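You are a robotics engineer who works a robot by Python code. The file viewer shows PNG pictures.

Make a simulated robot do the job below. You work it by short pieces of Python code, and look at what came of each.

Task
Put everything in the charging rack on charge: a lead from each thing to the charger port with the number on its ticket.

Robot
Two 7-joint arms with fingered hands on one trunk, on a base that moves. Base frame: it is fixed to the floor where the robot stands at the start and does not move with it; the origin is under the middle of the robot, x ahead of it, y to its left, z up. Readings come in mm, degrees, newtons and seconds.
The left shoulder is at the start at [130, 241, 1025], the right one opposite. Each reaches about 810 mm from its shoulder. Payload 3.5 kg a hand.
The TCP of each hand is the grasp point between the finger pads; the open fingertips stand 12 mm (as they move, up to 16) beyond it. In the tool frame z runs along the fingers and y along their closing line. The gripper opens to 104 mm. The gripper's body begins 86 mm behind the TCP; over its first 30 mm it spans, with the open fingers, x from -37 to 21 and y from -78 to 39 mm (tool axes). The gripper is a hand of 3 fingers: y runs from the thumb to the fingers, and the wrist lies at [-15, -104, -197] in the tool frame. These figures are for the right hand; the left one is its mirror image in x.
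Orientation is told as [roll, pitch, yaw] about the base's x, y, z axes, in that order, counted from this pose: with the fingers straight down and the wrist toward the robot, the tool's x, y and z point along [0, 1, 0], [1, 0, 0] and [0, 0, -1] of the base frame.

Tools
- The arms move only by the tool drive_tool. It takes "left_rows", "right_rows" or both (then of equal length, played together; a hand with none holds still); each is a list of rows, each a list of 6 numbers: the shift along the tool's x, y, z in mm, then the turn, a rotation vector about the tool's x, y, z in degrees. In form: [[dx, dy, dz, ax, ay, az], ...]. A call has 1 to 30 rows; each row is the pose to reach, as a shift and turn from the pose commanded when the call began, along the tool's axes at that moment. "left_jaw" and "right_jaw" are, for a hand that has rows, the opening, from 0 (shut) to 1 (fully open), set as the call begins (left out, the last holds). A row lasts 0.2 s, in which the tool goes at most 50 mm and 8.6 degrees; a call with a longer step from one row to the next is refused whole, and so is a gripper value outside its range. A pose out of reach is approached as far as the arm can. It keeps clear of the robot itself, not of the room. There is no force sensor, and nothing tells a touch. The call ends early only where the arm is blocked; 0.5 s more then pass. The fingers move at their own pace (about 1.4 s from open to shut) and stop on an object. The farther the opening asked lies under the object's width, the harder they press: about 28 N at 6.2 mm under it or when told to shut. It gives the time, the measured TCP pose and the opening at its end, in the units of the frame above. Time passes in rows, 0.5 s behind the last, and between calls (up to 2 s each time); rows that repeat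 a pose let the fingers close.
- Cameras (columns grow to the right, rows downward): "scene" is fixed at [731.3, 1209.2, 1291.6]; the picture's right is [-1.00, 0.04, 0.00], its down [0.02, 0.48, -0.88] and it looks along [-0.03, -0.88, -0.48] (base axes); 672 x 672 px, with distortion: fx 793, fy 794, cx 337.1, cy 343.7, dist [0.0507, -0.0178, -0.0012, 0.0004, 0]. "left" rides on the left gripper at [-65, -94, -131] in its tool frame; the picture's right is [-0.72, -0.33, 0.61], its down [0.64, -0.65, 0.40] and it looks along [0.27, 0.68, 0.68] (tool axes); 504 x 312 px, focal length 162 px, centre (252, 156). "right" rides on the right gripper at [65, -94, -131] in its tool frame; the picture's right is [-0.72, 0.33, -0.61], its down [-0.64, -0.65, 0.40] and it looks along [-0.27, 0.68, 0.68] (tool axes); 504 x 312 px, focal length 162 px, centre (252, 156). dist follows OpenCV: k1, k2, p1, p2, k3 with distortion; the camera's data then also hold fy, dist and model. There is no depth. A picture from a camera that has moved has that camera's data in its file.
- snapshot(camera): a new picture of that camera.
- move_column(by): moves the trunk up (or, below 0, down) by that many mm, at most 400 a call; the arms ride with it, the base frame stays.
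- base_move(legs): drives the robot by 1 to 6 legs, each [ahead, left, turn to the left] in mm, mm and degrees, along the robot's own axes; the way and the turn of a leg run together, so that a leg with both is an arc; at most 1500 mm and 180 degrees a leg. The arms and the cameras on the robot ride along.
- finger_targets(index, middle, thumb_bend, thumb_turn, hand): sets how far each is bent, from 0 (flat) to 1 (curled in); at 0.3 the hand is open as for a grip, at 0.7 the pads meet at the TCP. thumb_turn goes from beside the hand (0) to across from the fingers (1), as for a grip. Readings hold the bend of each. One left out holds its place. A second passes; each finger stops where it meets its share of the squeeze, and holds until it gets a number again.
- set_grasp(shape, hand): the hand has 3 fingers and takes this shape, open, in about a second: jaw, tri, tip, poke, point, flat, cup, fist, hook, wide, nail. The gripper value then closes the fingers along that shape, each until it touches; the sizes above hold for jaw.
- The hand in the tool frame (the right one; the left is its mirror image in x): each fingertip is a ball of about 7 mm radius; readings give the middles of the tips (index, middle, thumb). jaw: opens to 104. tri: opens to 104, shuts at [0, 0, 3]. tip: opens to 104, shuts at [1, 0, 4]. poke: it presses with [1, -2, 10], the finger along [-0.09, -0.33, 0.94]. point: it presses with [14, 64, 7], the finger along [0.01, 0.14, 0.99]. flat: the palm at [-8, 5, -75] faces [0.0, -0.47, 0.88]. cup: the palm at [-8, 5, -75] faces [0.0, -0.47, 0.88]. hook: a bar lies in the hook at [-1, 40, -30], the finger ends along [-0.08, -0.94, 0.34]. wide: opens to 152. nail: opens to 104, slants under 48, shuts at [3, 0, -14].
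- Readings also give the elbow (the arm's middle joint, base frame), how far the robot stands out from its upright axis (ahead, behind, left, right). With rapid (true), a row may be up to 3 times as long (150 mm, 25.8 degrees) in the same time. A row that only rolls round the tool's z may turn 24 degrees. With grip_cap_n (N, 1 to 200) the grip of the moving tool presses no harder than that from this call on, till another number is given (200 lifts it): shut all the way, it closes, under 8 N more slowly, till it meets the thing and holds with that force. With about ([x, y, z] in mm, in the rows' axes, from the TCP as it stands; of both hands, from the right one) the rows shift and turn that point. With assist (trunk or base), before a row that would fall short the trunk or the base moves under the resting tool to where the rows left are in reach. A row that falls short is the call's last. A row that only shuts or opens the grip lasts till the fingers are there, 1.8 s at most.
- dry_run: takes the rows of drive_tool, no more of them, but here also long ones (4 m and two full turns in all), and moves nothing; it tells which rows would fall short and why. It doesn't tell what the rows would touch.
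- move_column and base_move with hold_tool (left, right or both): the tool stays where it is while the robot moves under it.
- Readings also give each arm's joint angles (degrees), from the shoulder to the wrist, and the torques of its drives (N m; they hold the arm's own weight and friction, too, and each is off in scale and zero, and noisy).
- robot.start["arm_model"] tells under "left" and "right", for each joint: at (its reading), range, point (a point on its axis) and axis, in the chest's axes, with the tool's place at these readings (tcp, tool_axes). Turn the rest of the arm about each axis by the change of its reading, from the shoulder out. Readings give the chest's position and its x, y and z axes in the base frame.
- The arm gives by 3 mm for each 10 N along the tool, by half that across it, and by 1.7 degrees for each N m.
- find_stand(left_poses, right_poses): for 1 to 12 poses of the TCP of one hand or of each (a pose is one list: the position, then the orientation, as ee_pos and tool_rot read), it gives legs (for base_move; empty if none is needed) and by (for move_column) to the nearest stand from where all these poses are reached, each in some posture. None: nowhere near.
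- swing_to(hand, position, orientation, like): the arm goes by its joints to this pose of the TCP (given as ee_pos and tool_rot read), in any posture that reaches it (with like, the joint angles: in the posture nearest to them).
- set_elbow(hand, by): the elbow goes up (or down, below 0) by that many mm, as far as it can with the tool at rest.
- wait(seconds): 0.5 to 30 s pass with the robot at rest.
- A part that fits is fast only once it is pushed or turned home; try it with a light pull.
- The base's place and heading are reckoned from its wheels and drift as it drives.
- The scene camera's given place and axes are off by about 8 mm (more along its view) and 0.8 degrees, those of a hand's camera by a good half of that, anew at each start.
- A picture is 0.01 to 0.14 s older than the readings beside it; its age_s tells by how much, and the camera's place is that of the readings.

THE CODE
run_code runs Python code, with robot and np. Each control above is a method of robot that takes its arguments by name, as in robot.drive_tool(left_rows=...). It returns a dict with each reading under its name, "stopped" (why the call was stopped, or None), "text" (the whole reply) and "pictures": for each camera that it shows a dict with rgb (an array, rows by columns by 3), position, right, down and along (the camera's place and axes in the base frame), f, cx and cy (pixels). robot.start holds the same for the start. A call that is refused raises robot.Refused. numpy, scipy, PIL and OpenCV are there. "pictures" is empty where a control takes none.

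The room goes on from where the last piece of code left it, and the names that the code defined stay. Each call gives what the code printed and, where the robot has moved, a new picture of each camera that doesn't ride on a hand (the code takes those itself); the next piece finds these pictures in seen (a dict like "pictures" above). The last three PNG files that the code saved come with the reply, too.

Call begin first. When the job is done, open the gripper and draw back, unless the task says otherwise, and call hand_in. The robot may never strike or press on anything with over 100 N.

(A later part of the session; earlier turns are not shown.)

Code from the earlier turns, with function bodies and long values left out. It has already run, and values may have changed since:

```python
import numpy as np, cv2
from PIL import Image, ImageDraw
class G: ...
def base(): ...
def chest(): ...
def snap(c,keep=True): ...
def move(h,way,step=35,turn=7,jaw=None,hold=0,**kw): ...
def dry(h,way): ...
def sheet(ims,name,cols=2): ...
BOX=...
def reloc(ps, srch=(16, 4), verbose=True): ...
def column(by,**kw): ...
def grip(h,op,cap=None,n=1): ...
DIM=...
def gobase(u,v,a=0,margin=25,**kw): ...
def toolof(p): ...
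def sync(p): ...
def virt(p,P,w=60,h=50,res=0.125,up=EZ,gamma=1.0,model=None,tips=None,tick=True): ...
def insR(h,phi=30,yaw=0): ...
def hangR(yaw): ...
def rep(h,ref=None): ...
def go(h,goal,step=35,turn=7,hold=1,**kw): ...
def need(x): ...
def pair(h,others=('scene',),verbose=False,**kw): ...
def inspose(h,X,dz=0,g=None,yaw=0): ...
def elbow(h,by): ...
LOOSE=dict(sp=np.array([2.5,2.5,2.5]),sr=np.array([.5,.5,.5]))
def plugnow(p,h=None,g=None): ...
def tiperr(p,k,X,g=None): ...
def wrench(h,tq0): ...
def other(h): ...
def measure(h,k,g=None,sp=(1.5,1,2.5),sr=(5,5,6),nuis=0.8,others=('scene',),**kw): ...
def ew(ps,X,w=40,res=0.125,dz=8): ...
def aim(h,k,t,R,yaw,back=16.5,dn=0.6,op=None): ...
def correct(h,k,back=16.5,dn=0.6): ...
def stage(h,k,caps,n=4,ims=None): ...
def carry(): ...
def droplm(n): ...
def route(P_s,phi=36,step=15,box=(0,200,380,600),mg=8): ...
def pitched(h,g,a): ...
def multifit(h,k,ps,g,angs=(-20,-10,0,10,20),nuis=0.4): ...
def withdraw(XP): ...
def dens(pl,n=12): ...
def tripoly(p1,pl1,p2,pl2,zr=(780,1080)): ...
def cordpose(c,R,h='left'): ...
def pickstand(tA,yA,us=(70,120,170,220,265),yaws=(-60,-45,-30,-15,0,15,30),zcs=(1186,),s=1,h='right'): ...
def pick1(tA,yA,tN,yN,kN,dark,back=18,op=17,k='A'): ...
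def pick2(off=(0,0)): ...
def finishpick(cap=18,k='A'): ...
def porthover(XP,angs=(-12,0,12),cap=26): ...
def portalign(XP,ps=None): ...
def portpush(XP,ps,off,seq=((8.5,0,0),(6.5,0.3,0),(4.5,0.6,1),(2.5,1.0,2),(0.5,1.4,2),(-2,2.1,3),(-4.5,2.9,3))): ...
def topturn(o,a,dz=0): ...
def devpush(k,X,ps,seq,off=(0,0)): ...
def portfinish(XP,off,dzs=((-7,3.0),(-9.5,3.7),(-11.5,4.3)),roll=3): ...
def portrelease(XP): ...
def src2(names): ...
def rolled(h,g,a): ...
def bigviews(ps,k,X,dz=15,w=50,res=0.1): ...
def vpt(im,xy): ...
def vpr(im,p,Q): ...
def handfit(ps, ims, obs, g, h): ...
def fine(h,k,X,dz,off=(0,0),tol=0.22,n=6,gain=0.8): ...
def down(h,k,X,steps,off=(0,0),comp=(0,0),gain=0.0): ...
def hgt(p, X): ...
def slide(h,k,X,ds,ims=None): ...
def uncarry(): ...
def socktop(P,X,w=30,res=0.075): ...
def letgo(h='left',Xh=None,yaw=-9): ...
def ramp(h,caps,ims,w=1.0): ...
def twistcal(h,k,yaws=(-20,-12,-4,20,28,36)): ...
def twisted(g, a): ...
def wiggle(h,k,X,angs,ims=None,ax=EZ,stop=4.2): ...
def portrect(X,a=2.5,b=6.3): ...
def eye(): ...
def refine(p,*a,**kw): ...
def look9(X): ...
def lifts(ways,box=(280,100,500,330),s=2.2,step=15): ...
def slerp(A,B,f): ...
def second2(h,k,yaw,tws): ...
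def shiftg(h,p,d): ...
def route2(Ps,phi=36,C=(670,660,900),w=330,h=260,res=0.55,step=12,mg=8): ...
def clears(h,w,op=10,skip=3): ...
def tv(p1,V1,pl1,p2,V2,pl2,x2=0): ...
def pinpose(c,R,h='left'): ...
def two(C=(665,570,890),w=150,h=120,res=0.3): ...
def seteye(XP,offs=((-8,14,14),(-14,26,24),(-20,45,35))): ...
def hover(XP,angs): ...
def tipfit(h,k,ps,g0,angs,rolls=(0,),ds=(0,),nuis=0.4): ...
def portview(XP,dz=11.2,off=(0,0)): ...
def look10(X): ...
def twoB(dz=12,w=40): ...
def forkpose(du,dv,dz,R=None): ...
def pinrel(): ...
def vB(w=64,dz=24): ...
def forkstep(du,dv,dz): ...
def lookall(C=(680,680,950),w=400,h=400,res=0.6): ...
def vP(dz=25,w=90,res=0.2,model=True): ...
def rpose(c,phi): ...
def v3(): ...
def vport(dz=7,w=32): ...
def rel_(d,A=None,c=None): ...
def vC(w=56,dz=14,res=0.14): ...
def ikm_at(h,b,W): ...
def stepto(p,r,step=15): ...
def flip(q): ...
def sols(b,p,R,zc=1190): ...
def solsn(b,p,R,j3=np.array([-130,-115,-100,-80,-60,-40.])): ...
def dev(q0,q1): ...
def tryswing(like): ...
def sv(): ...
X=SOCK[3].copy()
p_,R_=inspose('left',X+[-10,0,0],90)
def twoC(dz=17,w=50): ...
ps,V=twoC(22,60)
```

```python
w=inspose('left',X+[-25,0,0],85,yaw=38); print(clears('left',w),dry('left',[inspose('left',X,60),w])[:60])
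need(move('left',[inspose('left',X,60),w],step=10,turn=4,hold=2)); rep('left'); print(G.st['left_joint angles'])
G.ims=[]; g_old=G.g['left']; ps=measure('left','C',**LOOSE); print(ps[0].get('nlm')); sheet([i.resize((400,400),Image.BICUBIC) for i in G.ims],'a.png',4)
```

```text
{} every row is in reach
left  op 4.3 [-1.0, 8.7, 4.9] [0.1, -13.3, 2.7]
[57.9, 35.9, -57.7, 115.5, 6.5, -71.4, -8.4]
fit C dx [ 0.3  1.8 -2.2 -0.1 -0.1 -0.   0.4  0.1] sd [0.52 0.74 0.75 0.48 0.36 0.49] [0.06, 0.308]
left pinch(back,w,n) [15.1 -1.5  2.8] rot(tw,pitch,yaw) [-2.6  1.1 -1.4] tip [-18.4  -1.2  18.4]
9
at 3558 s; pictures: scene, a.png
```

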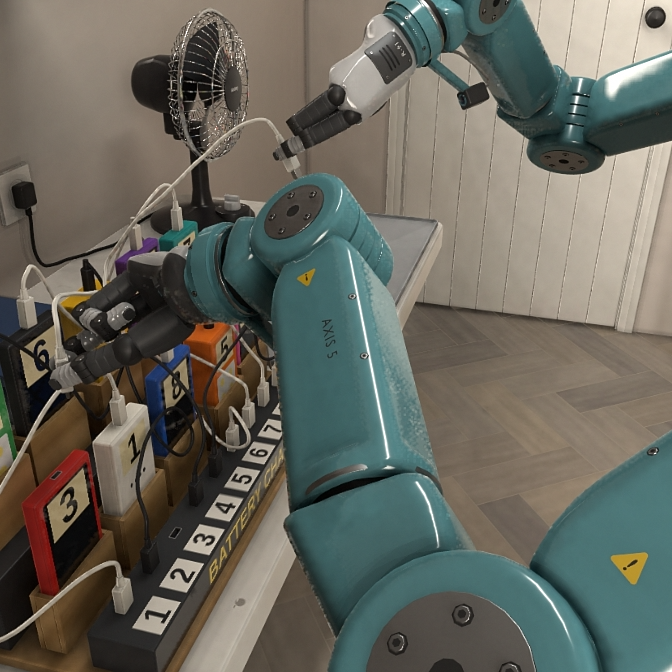

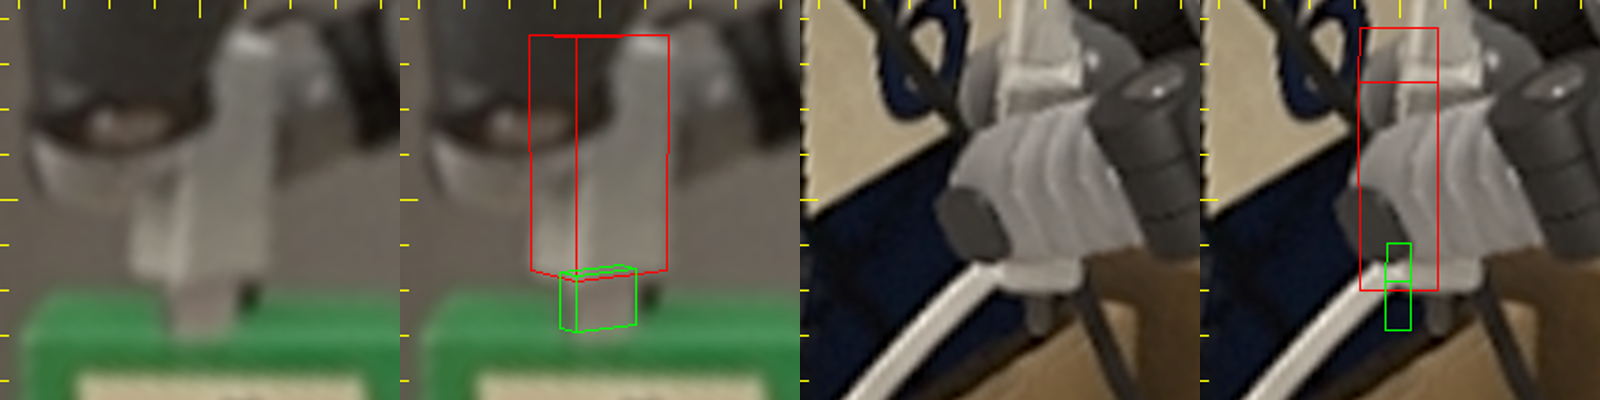

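```python
G.g['left']=g_old; ps=pair('left',('scene',),**LOOSE); t_,R_=plugnow(ps[0]); cc=t_+[0,0,10]
V=[virt(p,cc,50,50,0.1,gamma=0.7) for p in ps]; M=[virt(p,cc,50,50,0.1,gamma=0.7,model=('C',t_,R_)) for p in ps]
sheet([V[0],M[0],V[1],M[1]],'a.png',2)
for p,v in zip(ps,V): print([vpr(v,p,t_+R_[:,0]*s).round() for s in (-26,0,6.3)])
print(ps[0].get('nlm'))
```

```text
[array([249.,  89.]), array([250., 349.]), array([250., 411.])]
[array([250., 109.]), array([250., 337.]), array([250., 390.])]
9
at 3558 s; pictures: a.png
```

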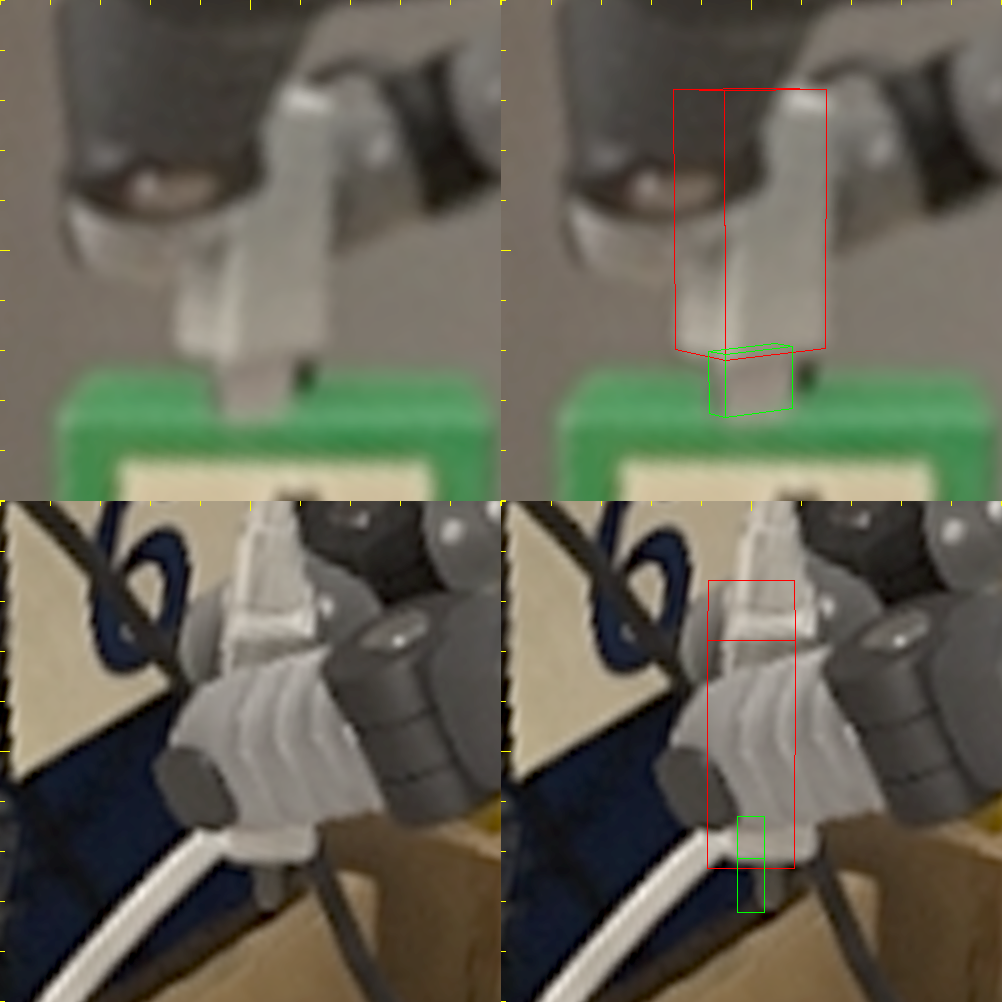

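```python
obs=[(0,0,253,350,2,3),(0,6.3,254,413,3,5),(0,-26,257,90,4,5),(1,0,268,332,5,8),(1,6.3,267,386,5,8),(1,-26,270,103,5,8)]
G.g['left']=handfit(ps,V,obs,G.g['left'],'left')
need(move('left',[inspose('left',X,60),inspose('left',X,22)],step=10,turn=4,hold=2)); print(G.st['left_joint angles'])
if G.st['left_joint angles'][5]>-22: elbow('left',-35); print(G.st['left_joint angles'])
p=fine('left','C',X,11.5,gain=0.7,tol=0.25,n=5); rep('left')
ps,V=twoC(12,40)
```

```text
[-0.3 -0.8  1.7  0.4 -0.8] [ 0.5 -0.2 -0.3 -0.3  0.1 -0.6 -0.2  0.8 -0.1  0.8 -0.2  0.7 -0.1 -0.3  0.6  0.  -0.1]
left pinch(back,w,n) [14.5  0.8 -1.3] rot(tw,pitch,yaw) [-2.5  1.6 -2.2] tip [-19.9  -3.6  14.7]
[73.7, 51.5, -84.3, 95.8, 71.7, -11.5, -65.6]
[62.0, 49.7, -67.7, 95.9, 73.7, -19.5, -74.8]
[1.46 1.6  9.85] [ 0.74 -0.06  2.96] [-0.46 -0.51  0.8 ] [0.17 0.68 0.86] [ 0.63 -0.09 -0.05] [ 0.57 -0.24 -0.26] 
left  op 4.4 [-1.0, 8.7, 4.9] [0.1, -13.3, 2.7]
err [ 0.6 -0.2  4.9] [0.1 0.  0. ] 16
[array([248., -69.]), array([248., 258.]), array([248., 335.])] [250. 397.]
[array([246., -19.]), array([246., 254.]), array([246., 318.])] [250. 372.]
at 3565 s; pictures: scene, a.png
```

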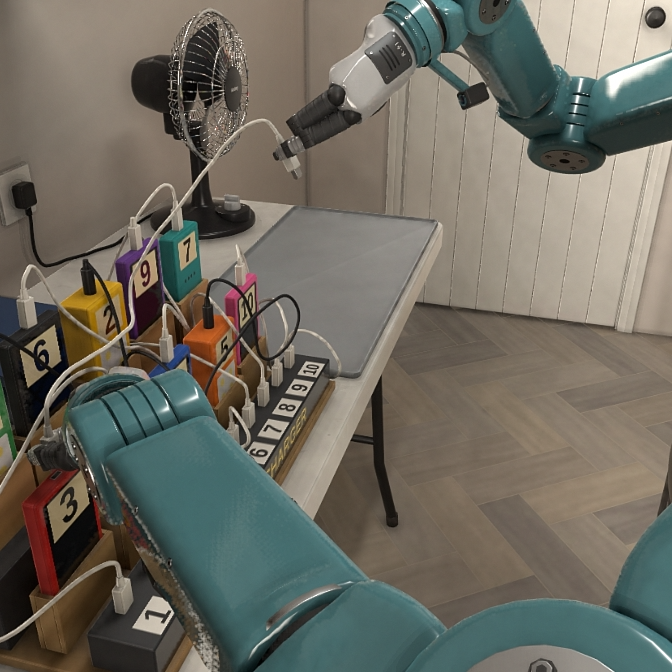

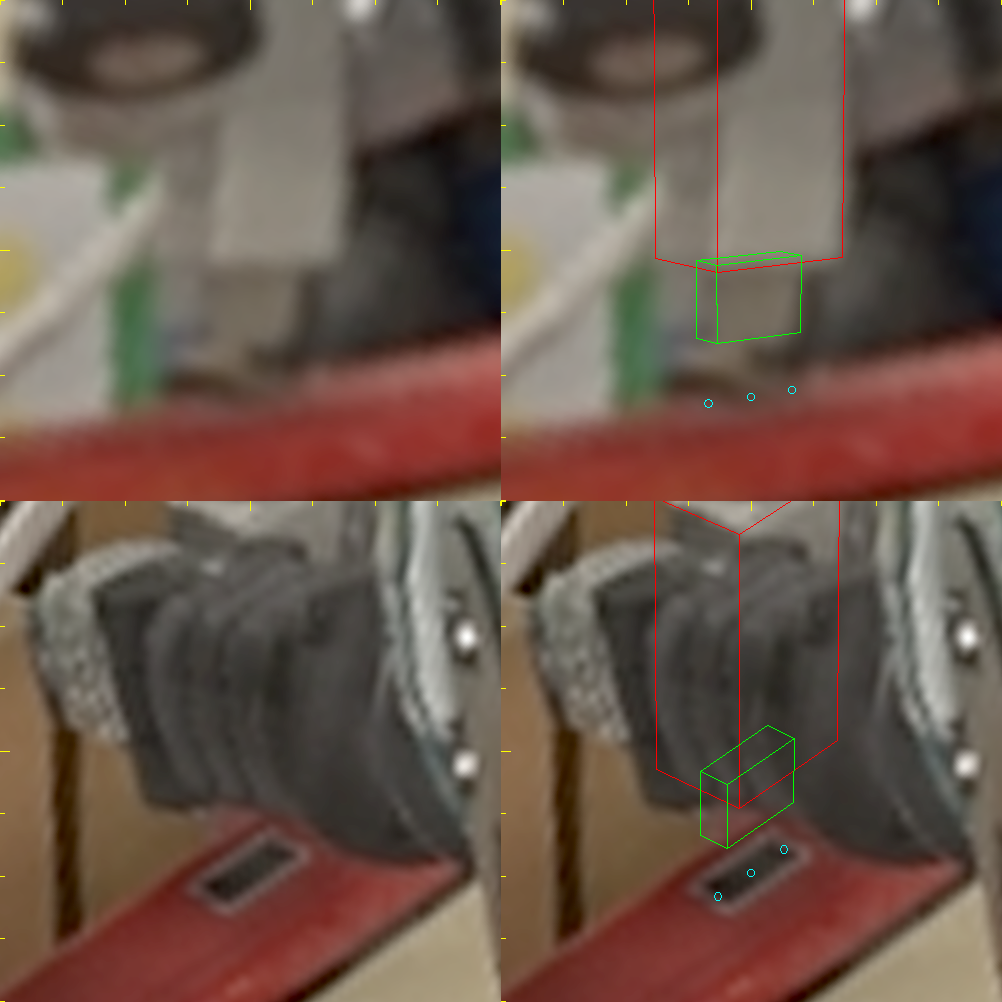

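```python
grip('left',0,cap=10,n=2); p=fine('left','C',X,7.7,gain=0.6,tol=0.22,n=6); rep('left')
ps,V=twoC(6,26)
```

```text
[ 0.55 -0.29  3.62] [-0.38 -0.53  2.31] [-0.42 -0.45  0.91] [ 0.65  0.   -0.09] [0.33 0.62 0.03] [-0.47  0.75  0.3 ] [-0.38  0.72  0.23] 
left  op 4.8 [-0.7, 9.3, 4.8] [-1.1, -13.1, 2.8]
err [-0.4  0.7  1.6] [0.2 0.3 0. ] 15
[array([ 243., -293.]), array([243., 216.]), array([243., 335.])] [250. 363.]
[array([ 246., -193.]), array([247., 228.]), array([247., 327.])] [250. 344.]
at 3569 s; pictures: scene, a.png
```

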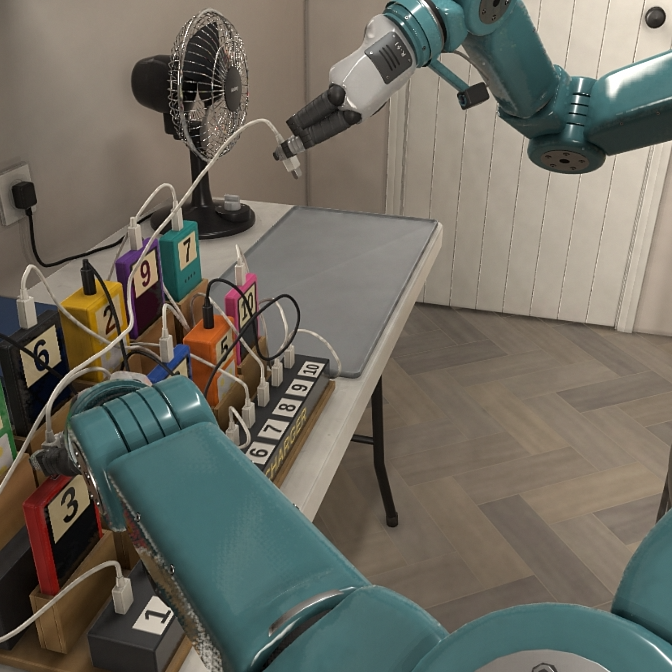

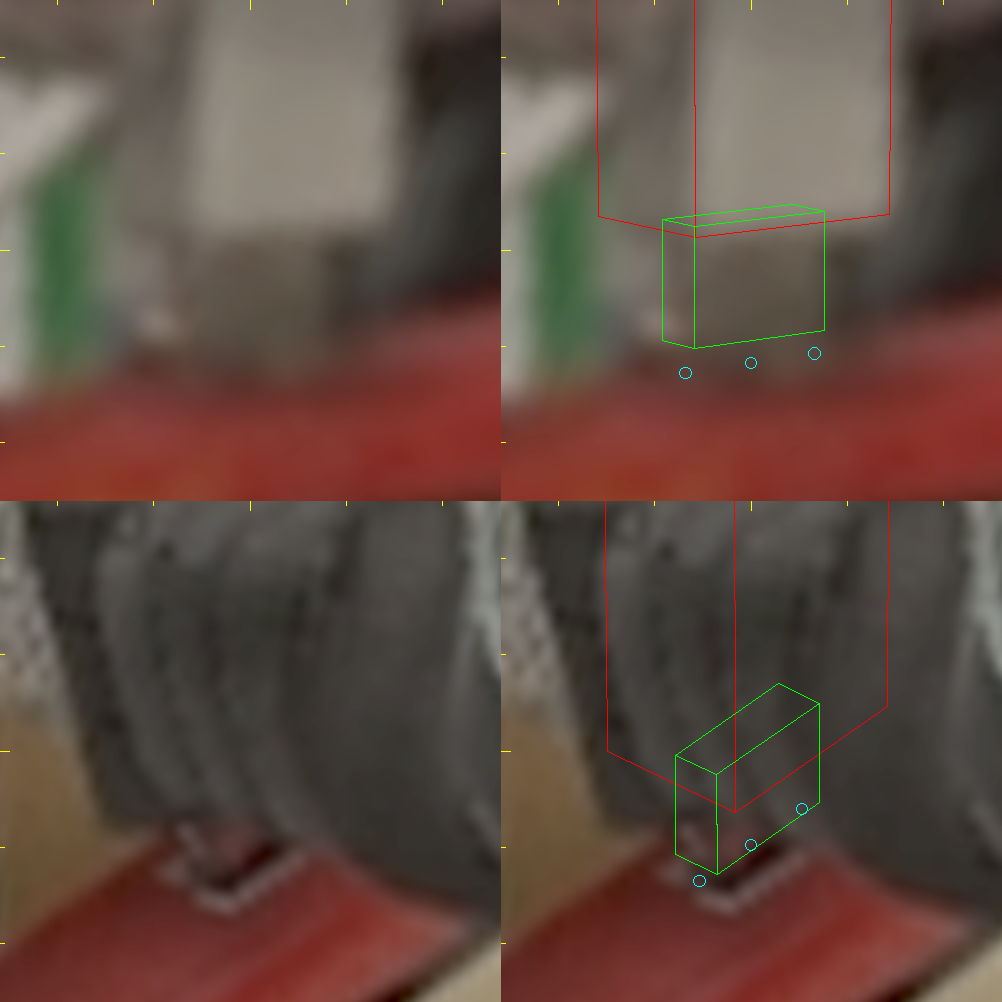

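```python
sync(ps[0]); G.tq0=np.array(G.st['left_joint torques']); ims=[]
slide('left','C',X,[(0.2,-0.4,-1.0),(0,-0.1,-1.2),(0,0,-1.2),(0,0,-1.2)],ims); sheet(ims,'a.png',4); rep('left')
```

```text
(0.2, -0.4, -1.0) is 7.58 pic 6.6 xy [-0.31  0.58] F [-0.4 -0.1  0.8] [-0.3, -12.8, 2.4]
(0, -0.1, -1.2) is 6.92 pic 6.3 xy [-0.42  0.5 ] F [-0.6 -0.   1.4] [-0.3, -12.8, 2.4]
(0, 0, -1.2) is 5.43 pic 5.4 xy [-0.21 -0.81] F [-0.2 -0.1  2.4] [1.2, -12.4, 3.1]
(0, 0, -1.2) is 5.16 pic 5.4 xy [ 0.34 -0.98] F [ 0.3 -0.9  3.1] [1.2, -12.4, 3.1]
left  op 5.1 [-1.4, 8.9, 4.1] [1.2, -12.4, 3.1]
at 3573 s; pictures: scene, a.png
```

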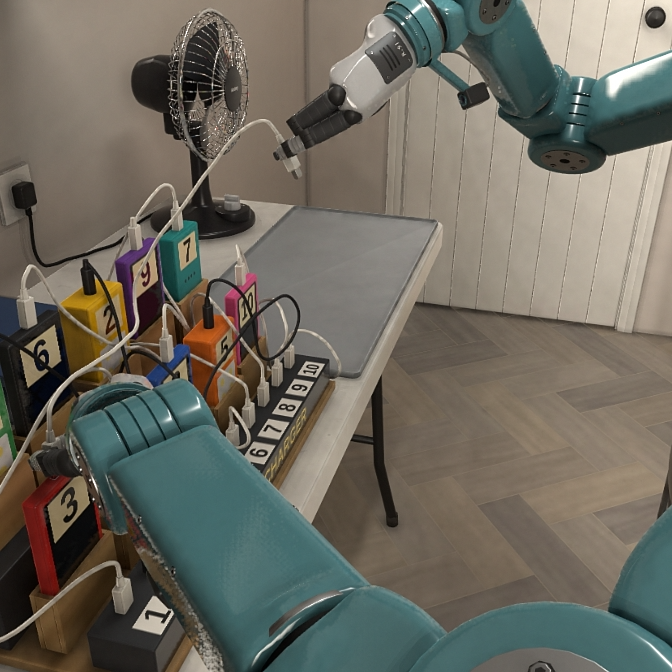

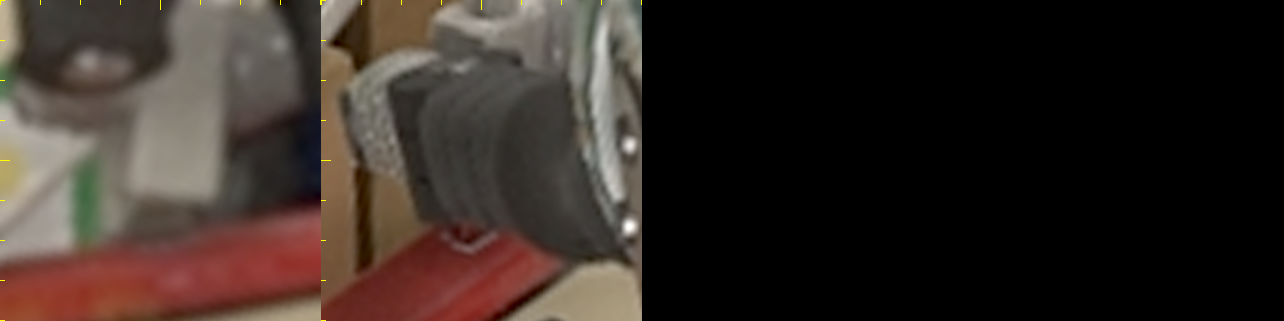

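```python
import inspect
ps,V=twoC(dz=12,w=44)
print('F',wrench('left',G.tq0).round(1),'h',hgt(ps[0],X)); rep('left'); rep('right')
from PIL import Image
Image.fromarray(ps[1]['rgb']).save('b.png')
```

```text
err [ 0.3 -1.  -1.1] [ 0.1 -0.1  0. ] 15
[array([258.,  31.]), array([257., 325.]), array([257., 395.])] [250. 384.]
[array([255.,  62.]), array([254., 307.]), array([254., 365.])] [250. 361.]
F [ 0.3 -0.9  3.1] h 5.4
left  op 5.1 [-1.4, 8.9, 4.1] [1.2, -12.4, 3.1]
right  op 9.4 [0.8, 11.8, 3.8] [2.2, -13.4, 3.9]
at 3573 s; pictures: a.png, b.png
```

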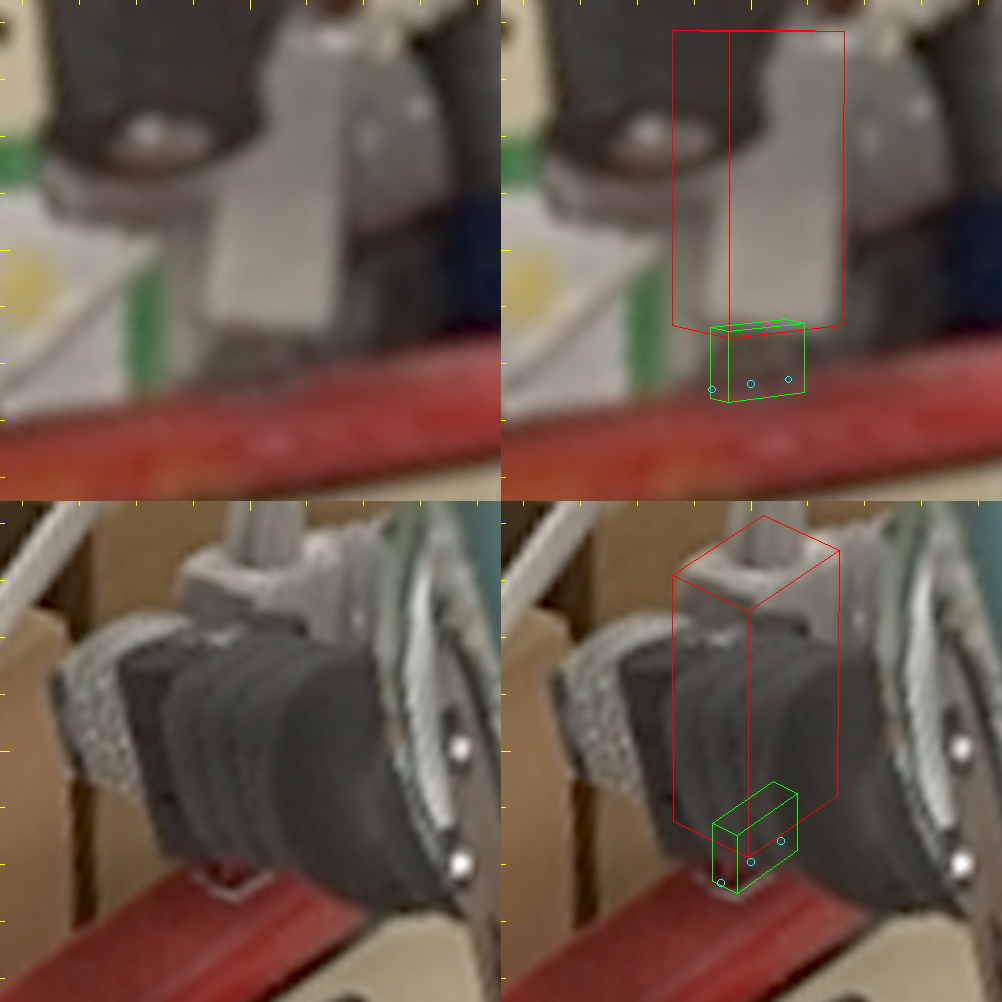

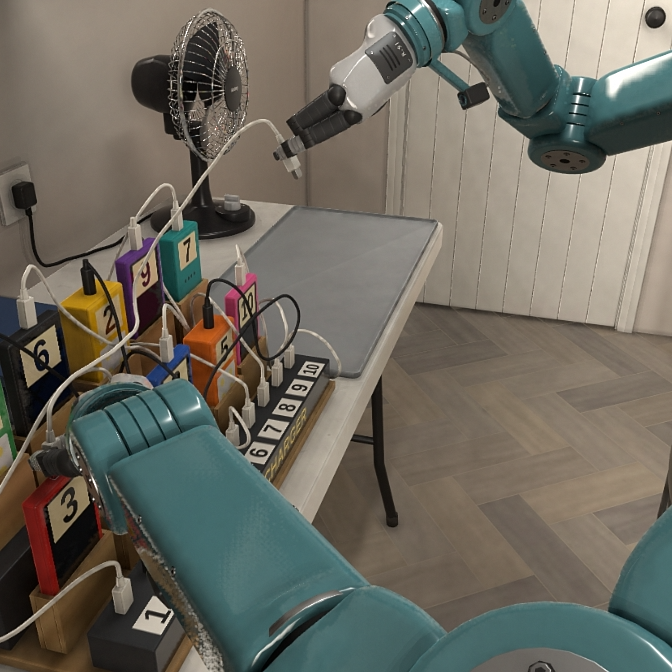

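```python
ims=[]
p=slide('left','C',X,[(0,0,2.0),(-0.3,1.2,0)])
p=fine('left','C',X,7.2,off=(0,0.1),tol=0.25,n=4,gain=0.7)
ps,V=twoC(dz=12,w=44)
print('F',wrench('left',G.tq0).round(1),'h',hgt(ps[0],X))
```

```text
(0, 0, 2.0) is 6.20 pic 5.4 xy [0.03 0.17] F [ 1.  -0.9  1.5] [0.1, -12.9, 2.5]
(-0.3, 1.2, 0) is 6.20 pic 5.5 xy [0.07 0.22] F [ 0.  -0.4  2. ] [-0.6, -12.7, 3.2]
[ 0.07  0.12 -1.  ] [-0.28  1.06 -0.41] [-0.07  0.61 -0.26] [ 1.13  0.02 -0.6 ] [ 0.43 -0.04 -0.9 ] 
err [ 0.4  0.1 -0. ] [0.1 0.6 0. ] 15
[array([245.,  18.]), array([246., 313.]), array([247., 383.])] [250. 384.]
[array([243.,  54.]), array([245., 301.]), array([246., 359.])] [250. 361.]
F [ 2.3 -0.3 -0.9] h 5.0
at 3577 s; pictures: scene, a.png
```

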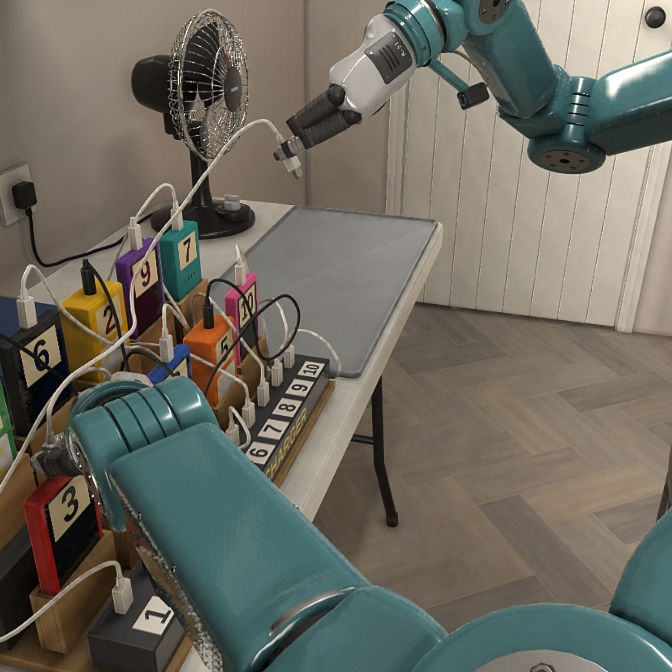

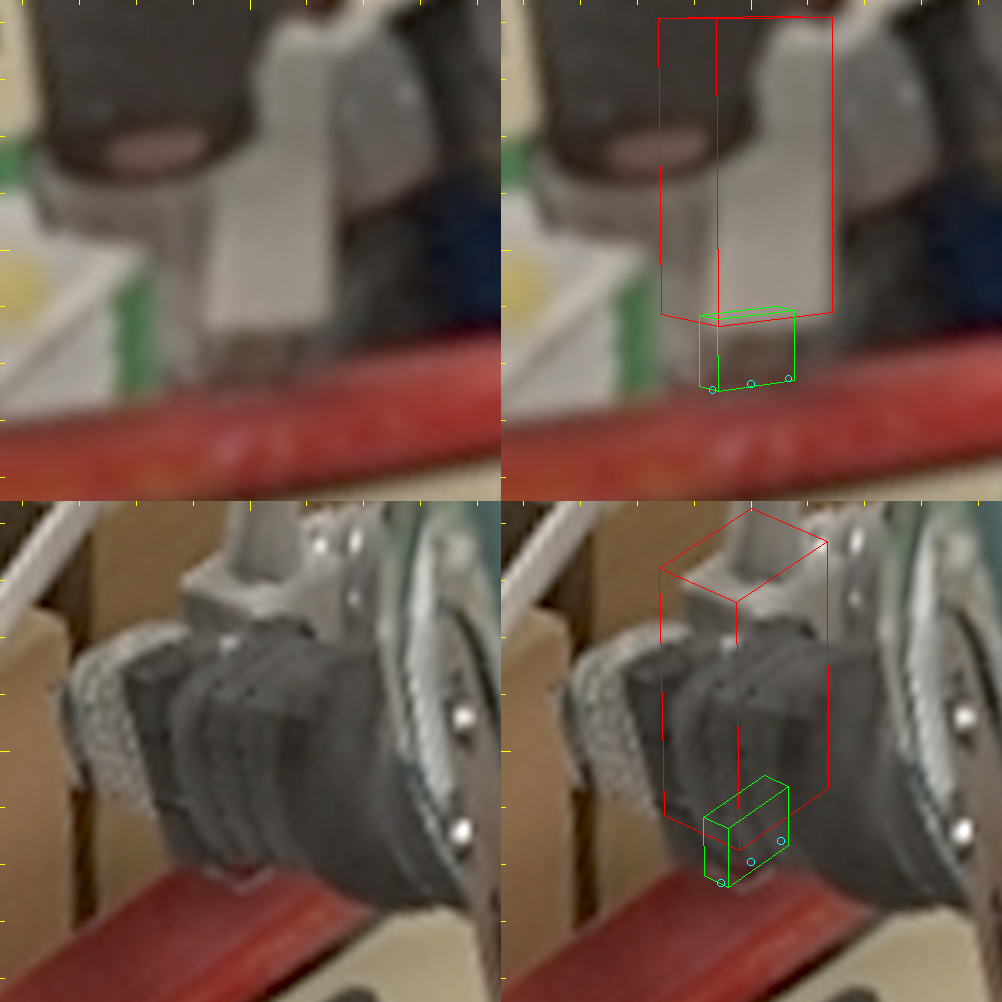

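```python
ims=[]
p=slide('left','C',X,[(0,0,-1.2),(0,0,-1.2),(0,0,-1.2)],ims)
sheet(ims,'a.png',2) if ims else None
```

```text
(0, 0, -1.2) is 6.34 pic 5.2 xy [-0.28  0.42] F [ 2.  -0.2 -0.1] [-0.6, -12.7, 3.2]
(0, 0, -1.2) is 6.15 pic 5.6 xy [-1.    0.75] F [0.  0.8 2.1] [-0.6, -12.7, 3.2]
(0, 0, -1.2) is 5.29 pic 5.6 xy [-1.18  0.4 ] F [-0.9  0.7  3.3] [0.0, -12.4, 3.4]
at 3579 s; pictures: scene, a.png
```

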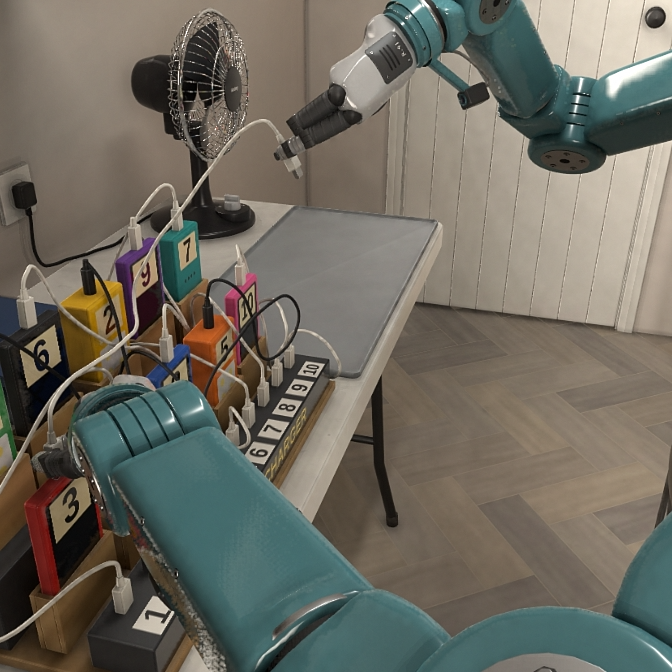

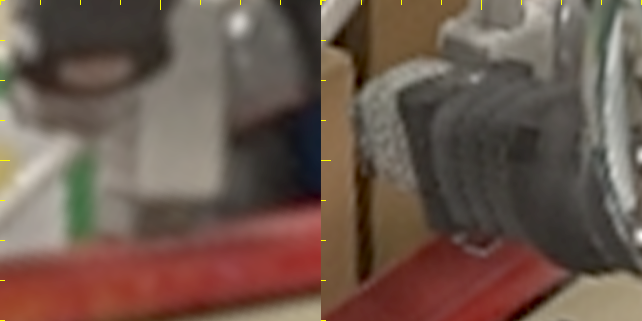

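```python
ims=[]
p=slide('left','C',X,[(0.5,0,0.8),(0.6,-0.1,0),(0.6,-0.1,0),(0.5,0,0)],ims)
sheet(ims,'a.png',2) if ims else None
print(DIM['C'])
```

```text
(0.5, 0, 0.8) is 4.99 pic 5.4 xy [-0.53 -0.42] F [ 1.7 -0.6  0.5] [0.0, -12.4, 3.4]
(0.6, -0.1, 0) is 5.15 pic 5.3 xy [-0.48 -0.27] F [0.2 0.  1. ] [0.0, -12.4, 3.4]
(0.6, -0.1, 0) is 4.74 pic 4.7 xy [ 1.43 -0.92] F [-0.5  0.6  1.1] [0.0, -12.4, 3.4]
(0.5, 0, 0) is 4.64 pic 4.8 xy [ 1.47 -0.92] F [ 0.1 -0.   1.1] [0.0, -12.4, 3.4]
{'Lh': 26, 'Wh': 12.4, 'Th': 8.6, 'Ls': 6.3, 'Ws': 8.4, 'Ts': 2.8, 'Lr': 10, 'Rr': 3}
at 3581 s; pictures: scene, a.png
```

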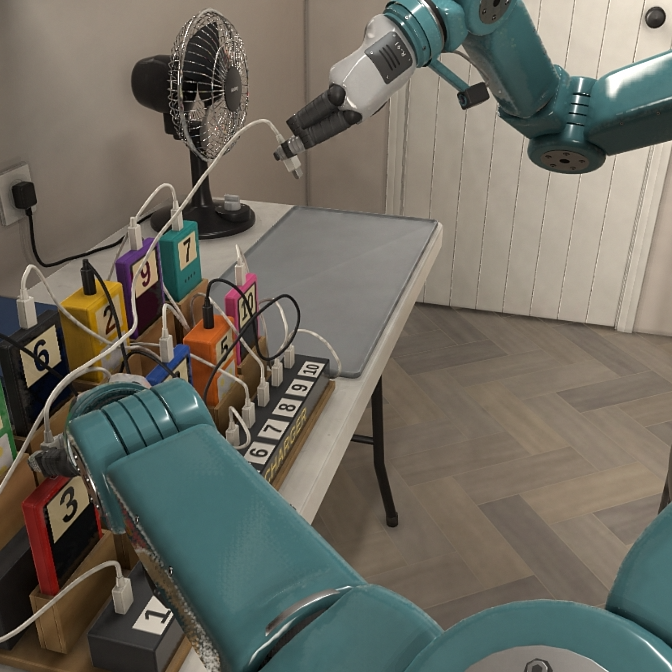

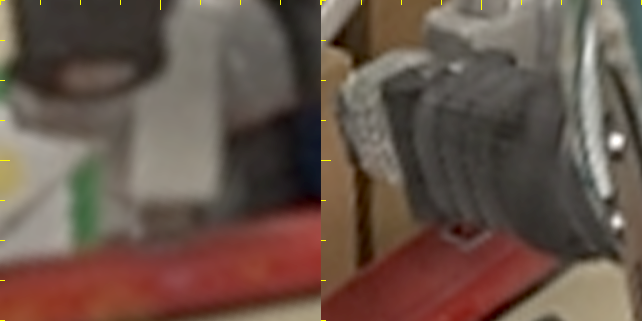

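```python
ims=[]
p=slide('left','C',X,[(0,0.4,-1.0),(0,0.2,-1.0),(0,0,-1.0)],ims)
sheet(ims,'a.png',2) if ims else None
```

```text
(0, 0.4, -1.0) is 4.34 pic 5.2 xy [ 1.37 -0.63] F [-1.3  0.7  3.5] [0.0, -12.4, 3.4]
(0, 0.2, -1.0) is 4.23 pic 4.9 xy [ 1.39 -0.72] F [0.  0.  2.7] [0.0, -12.4, 3.4]
(0, 0, -1.0) is 3.65 pic 5.0 xy [ 1.6  -0.83] F [-1.5  0.7  4.5] [0.0, -12.6, 2.6]
at 3583 s; pictures: scene, a.png
```

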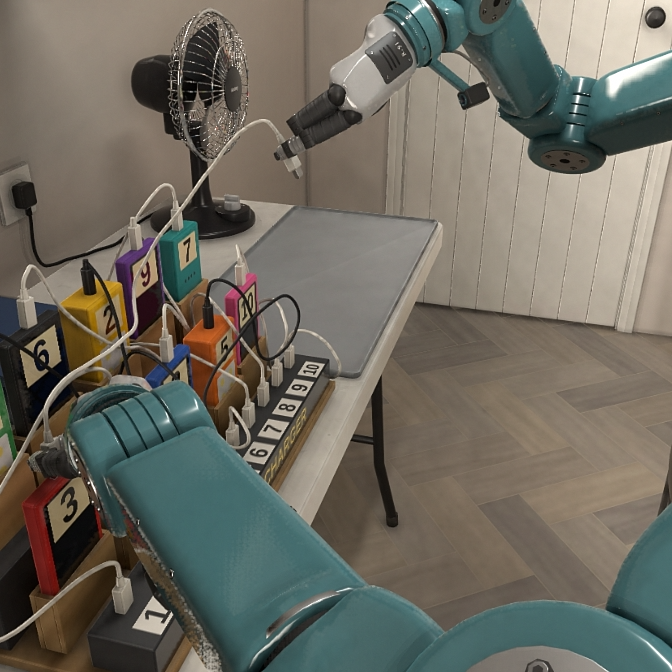

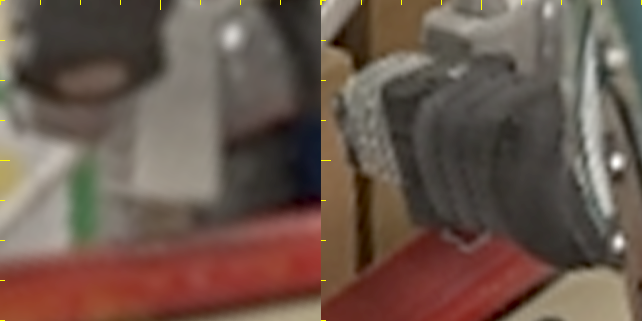

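```python
ims=[]
p=wiggle('left','C',X,[4,-4,-8,0],ims)
sheet(ims,'a.png',4) if ims else None
```

```text
4 is 3.64 pic 4.7 xy [ 1.59 -0.84] rot [-0.1  0.2  3.9] F [ 1.9 -0.1  2.7] [-0.6, -12.7, 2.6]
-4 is 3.34 pic 4.9 xy [ 2.32 -0.5 ] rot [ 0.1  0.1 -3.8] F [-1.4  0.6  4.1] [-0.6, -12.7, 2.6]
-8 is 3.66 pic 4.5 xy [2.15 0.21] rot [-0.1 -0.  -7.9] F [ 1.7 -0.3  2.5] [-1.2, -11.6, 3.1]
0 is 3.30 pic 4.2 xy [2.4  0.45] rot [0.3 0.1 0.2] F [-2.2  1.3  3.6] [0.3, -11.4, 2.9]
at 3587 s; pictures: scene, a.png
```

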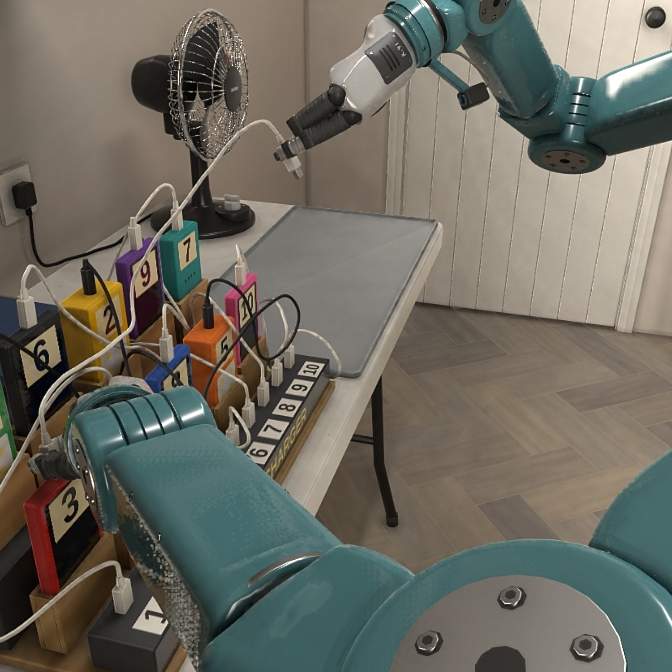

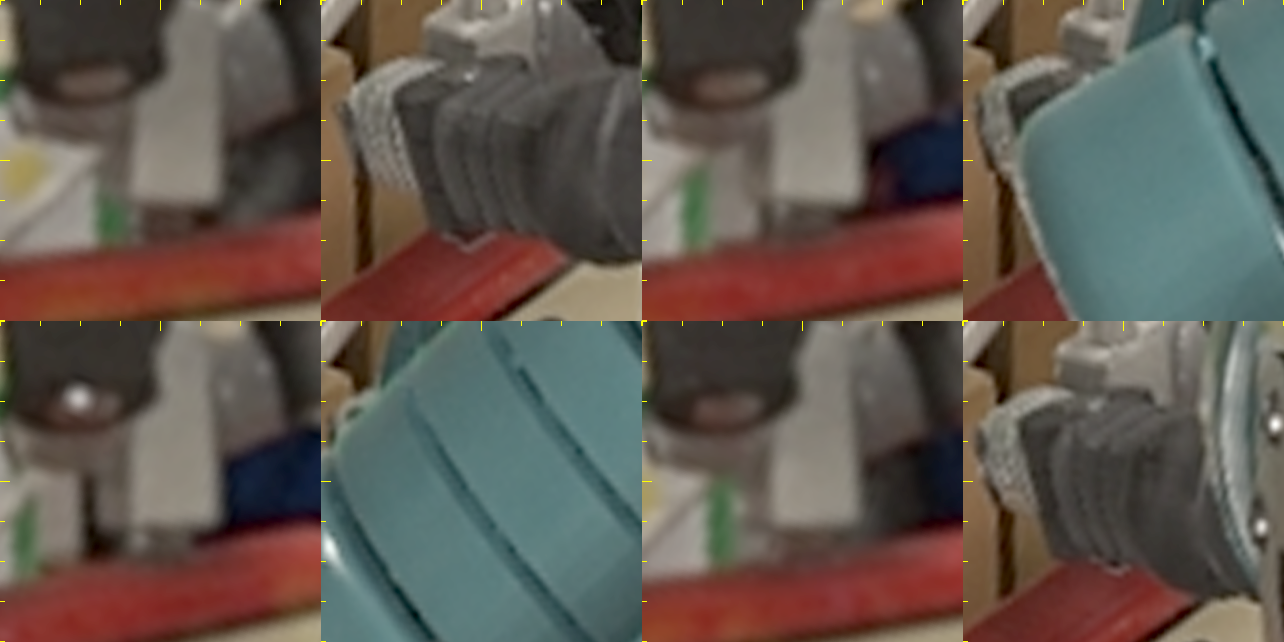

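```python
ps=pair('left',('scene',),**LOOSE); Rp=hangR(0); tt=X+[0,0,4.8]
w=44;dz=16
V=[virt(p,X+[0,0,dz],w,w,w/500,gamma=0.7) for p in ps]; M=[virt(p,X+[0,0,dz],w,w,w/500,gamma=0.7,model=('C',tt,Rp)) for p in ps]
sheet([V[0],M[0],V[1],M[1]],'a.png',2); print(tiperr(ps[0],'C',X), wrench('left',G.tq0).round(1))
```

```text
(array([ 2.41,  0.46, -2.99]), array([0.27, 0.11, 0.24])) [-2.2  1.3  3.6]
at 3587 s; pictures: a.png
```

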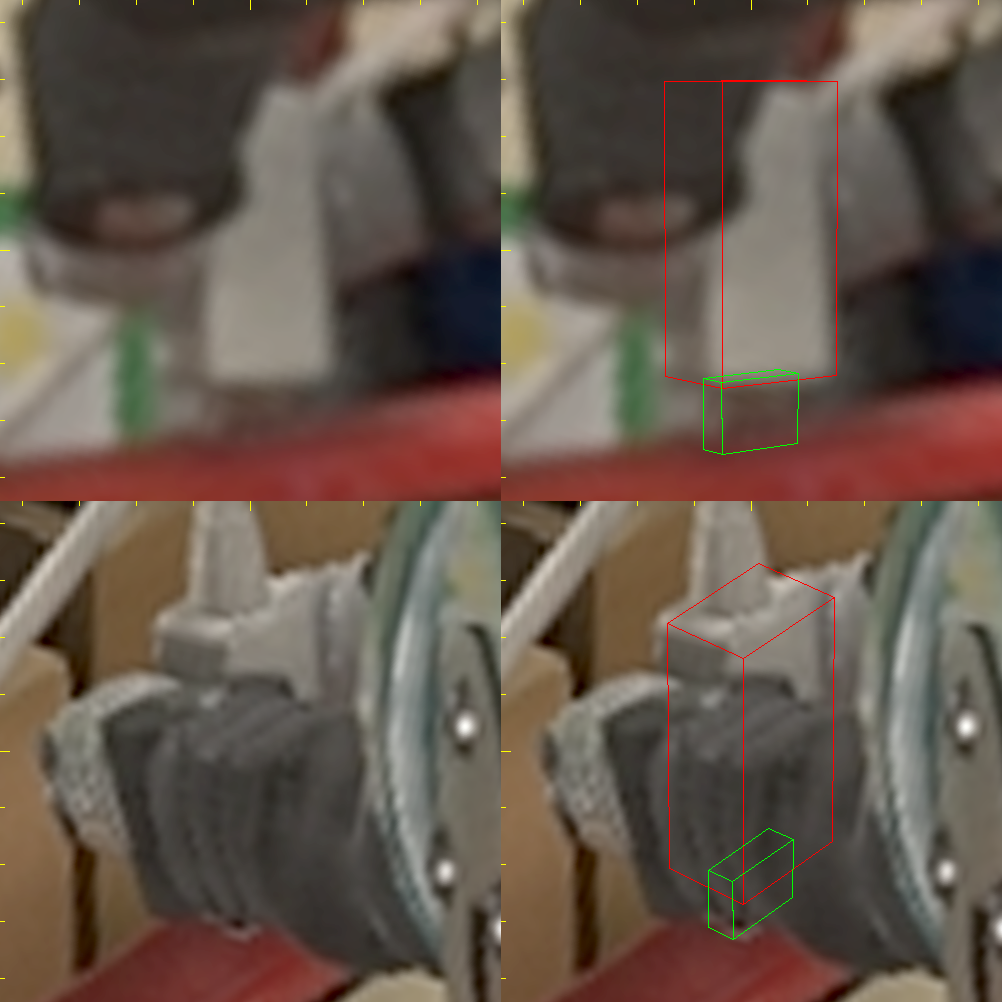

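```python
ims=[]
p=slide('left','C',X,[(-0.6,-0.6,0)])
grip('left',0,cap=14,n=3); rep('left')
p=slide('left','C',X,[(0,0,-1.0),(0,0,-1.2),(0,0,-1.2)],ims)
sheet(ims,'a.png',2) if ims else None
```

```text
(-0.6, -0.6, 0) is 3.64 pic 4.7 xy [1.66 0.63] F [-1.7  0.8  3.1] [0.3, -11.4, 2.9]
left  op 4.4 [-1.4, 9.9, 4.3] [0.3, -11.4, 2.9]
(0, 0, -1.0) is 2.95 pic 4.5 xy [ 1.55 -0.2 ] F [-3.3  1.9  4.9] [0.3, -11.4, 2.9]
(0, 0, -1.2) is 2.42 pic 4.1 xy [ 1.06 -1.75] F [-1.3 -0.2  4.5] [1.1, -12.6, 1.6]
(0, 0, -1.2) is -0.28 pic 2.0 xy [ 1.26 -0.39] F [0.  1.4 3.8] [-3.7, -14.0, 2.6]
at 3592 s; pictures: scene, a.png
```

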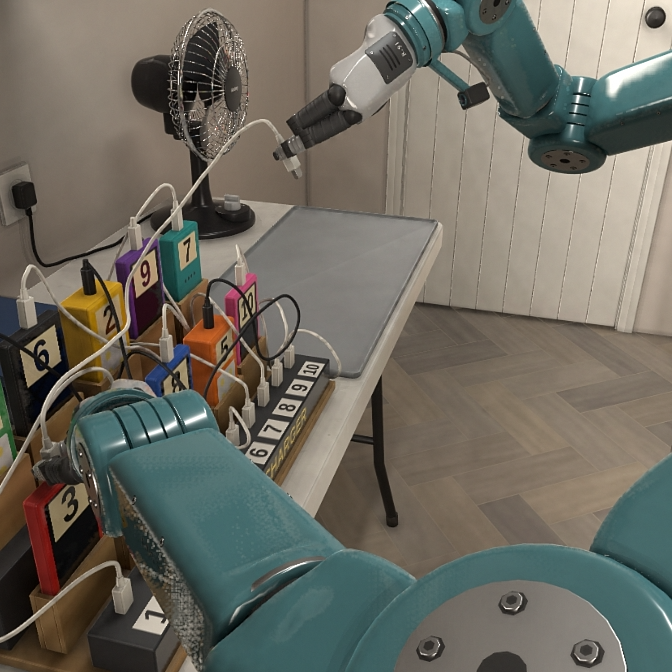

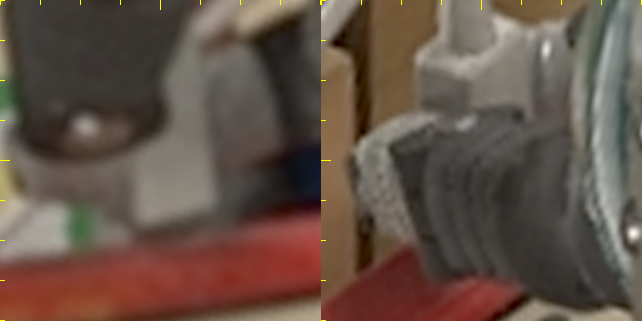

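```python
def ideal(zz,w=44,dz=14):
    ps=pair('left',('scene',),**LOOSE); Rp=hangR(0); tt=X+[0,0,zz]
    V=[virt(p,X+[0,0,dz],w,w,w/500,gamma=0.7) for p in ps]; M=[virt(p,X+[0,0,dz],w,w,w/500,gamma=0.7,model=('C',tt,Rp)) for p in ps]
    sheet([V[0],M[0],V[1],M[1]],'a.png',2); print(*[x.round(1) for x in tiperr(ps[0],'C',X)], 'F',wrench('left',G.tq0).round(1),'h',hgt(ps[0],X)); rep('left'); return ps
ps=ideal(2.0)
a,A=toolof(ps[0]); print([(a+A@np.array(t)-X).round(1) for t in G.st['left_fingertips']])
```

```text
[ 1.3 -0.4 -6.6] [0.1 0.6 0.3] F [0.  1.4 3.8] h 2.1
left  op 4.6 [-1.6, 6.9, 3.9] [-3.7, -14.0, 2.6]
[array([  1.5, -10.1,  13.8]), array([-45.9,   1.7,  54.1]), array([ 0. , 10.8, 11.9])]
at 3592 s; pictures: a.png
```

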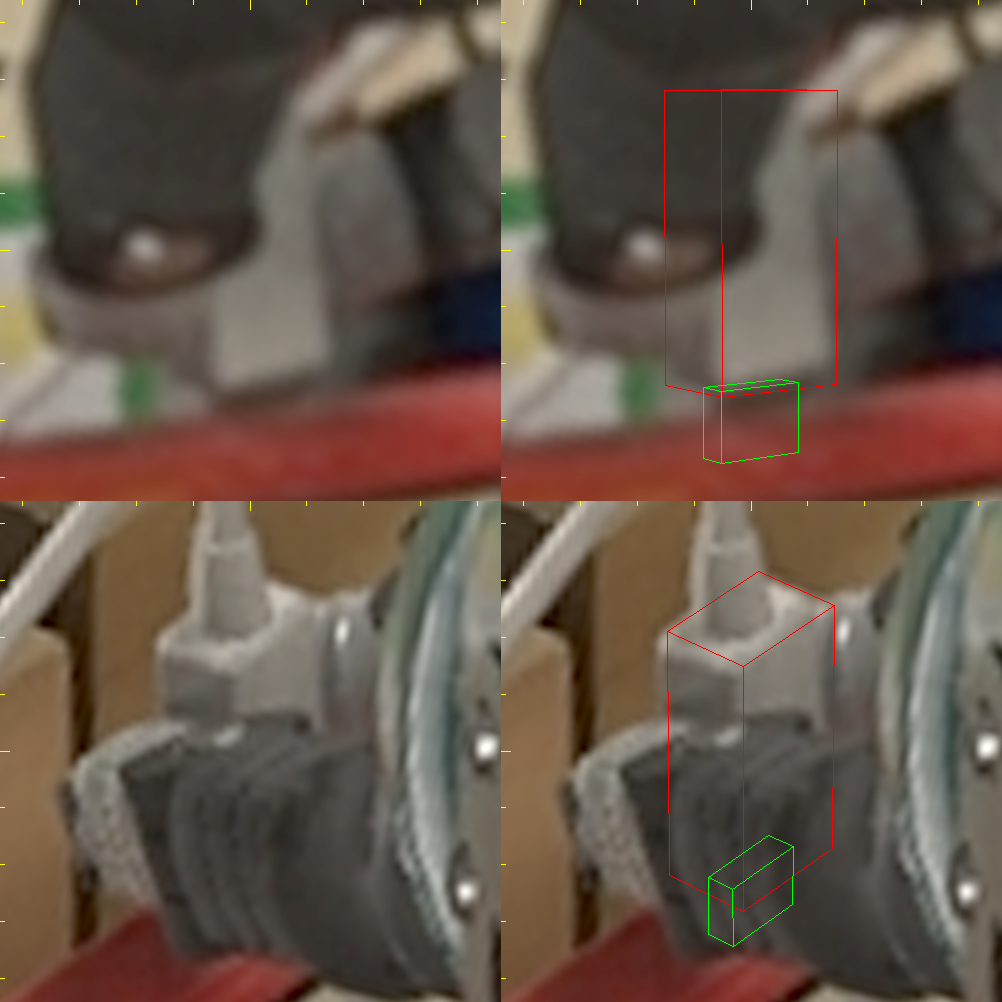

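```python
ims=[]
p=slide('left','C',X,[(-0.2,-1.0,0)])
grip('left',0,cap=17,n=3); rep('left')
p=slide('left','C',X,[(0,-0.3,-1.2),(0,0,-1.2),(0,0,-1.2)])
ps=ideal(1.2)
```

```text
(-0.2, -1.0, 0) is -0.43 pic 2.0 xy [ 0.97 -0.5 ] F [-2.8  2.5  4.8] [-1.6, -14.3, 2.3]
left  op 3.6 [-1.7, 8.4, 5.5] [0.1, -11.9, 2.5]
(0, -0.3, -1.2) is -1.21 pic 2.5 xy [ 0.48 -2.04] F [-1.3  0.8  2.4] [0.1, -11.9, 2.5]
(0, 0, -1.2) is -1.70 pic 2.5 xy [ 0.49 -2.28] F [-2.1  0.9  4.6] [0.1, -11.9, 2.5]
(0, 0, -1.2) is -2.13 pic 2.9 xy [ 0.72 -2.3 ] F [-2.8  1.5  6.5] [0.1, -11.9, 2.5]
[ 0.7 -2.3 -8.4] [-0.   0.1  0.2] F [-2.8  1.5  6.5] h 2.8
left  op 3.4 [-1.7, 8.4, 5.5] [0.1, -11.9, 2.5]
at 3596 s; pictures: scene, a.png
```

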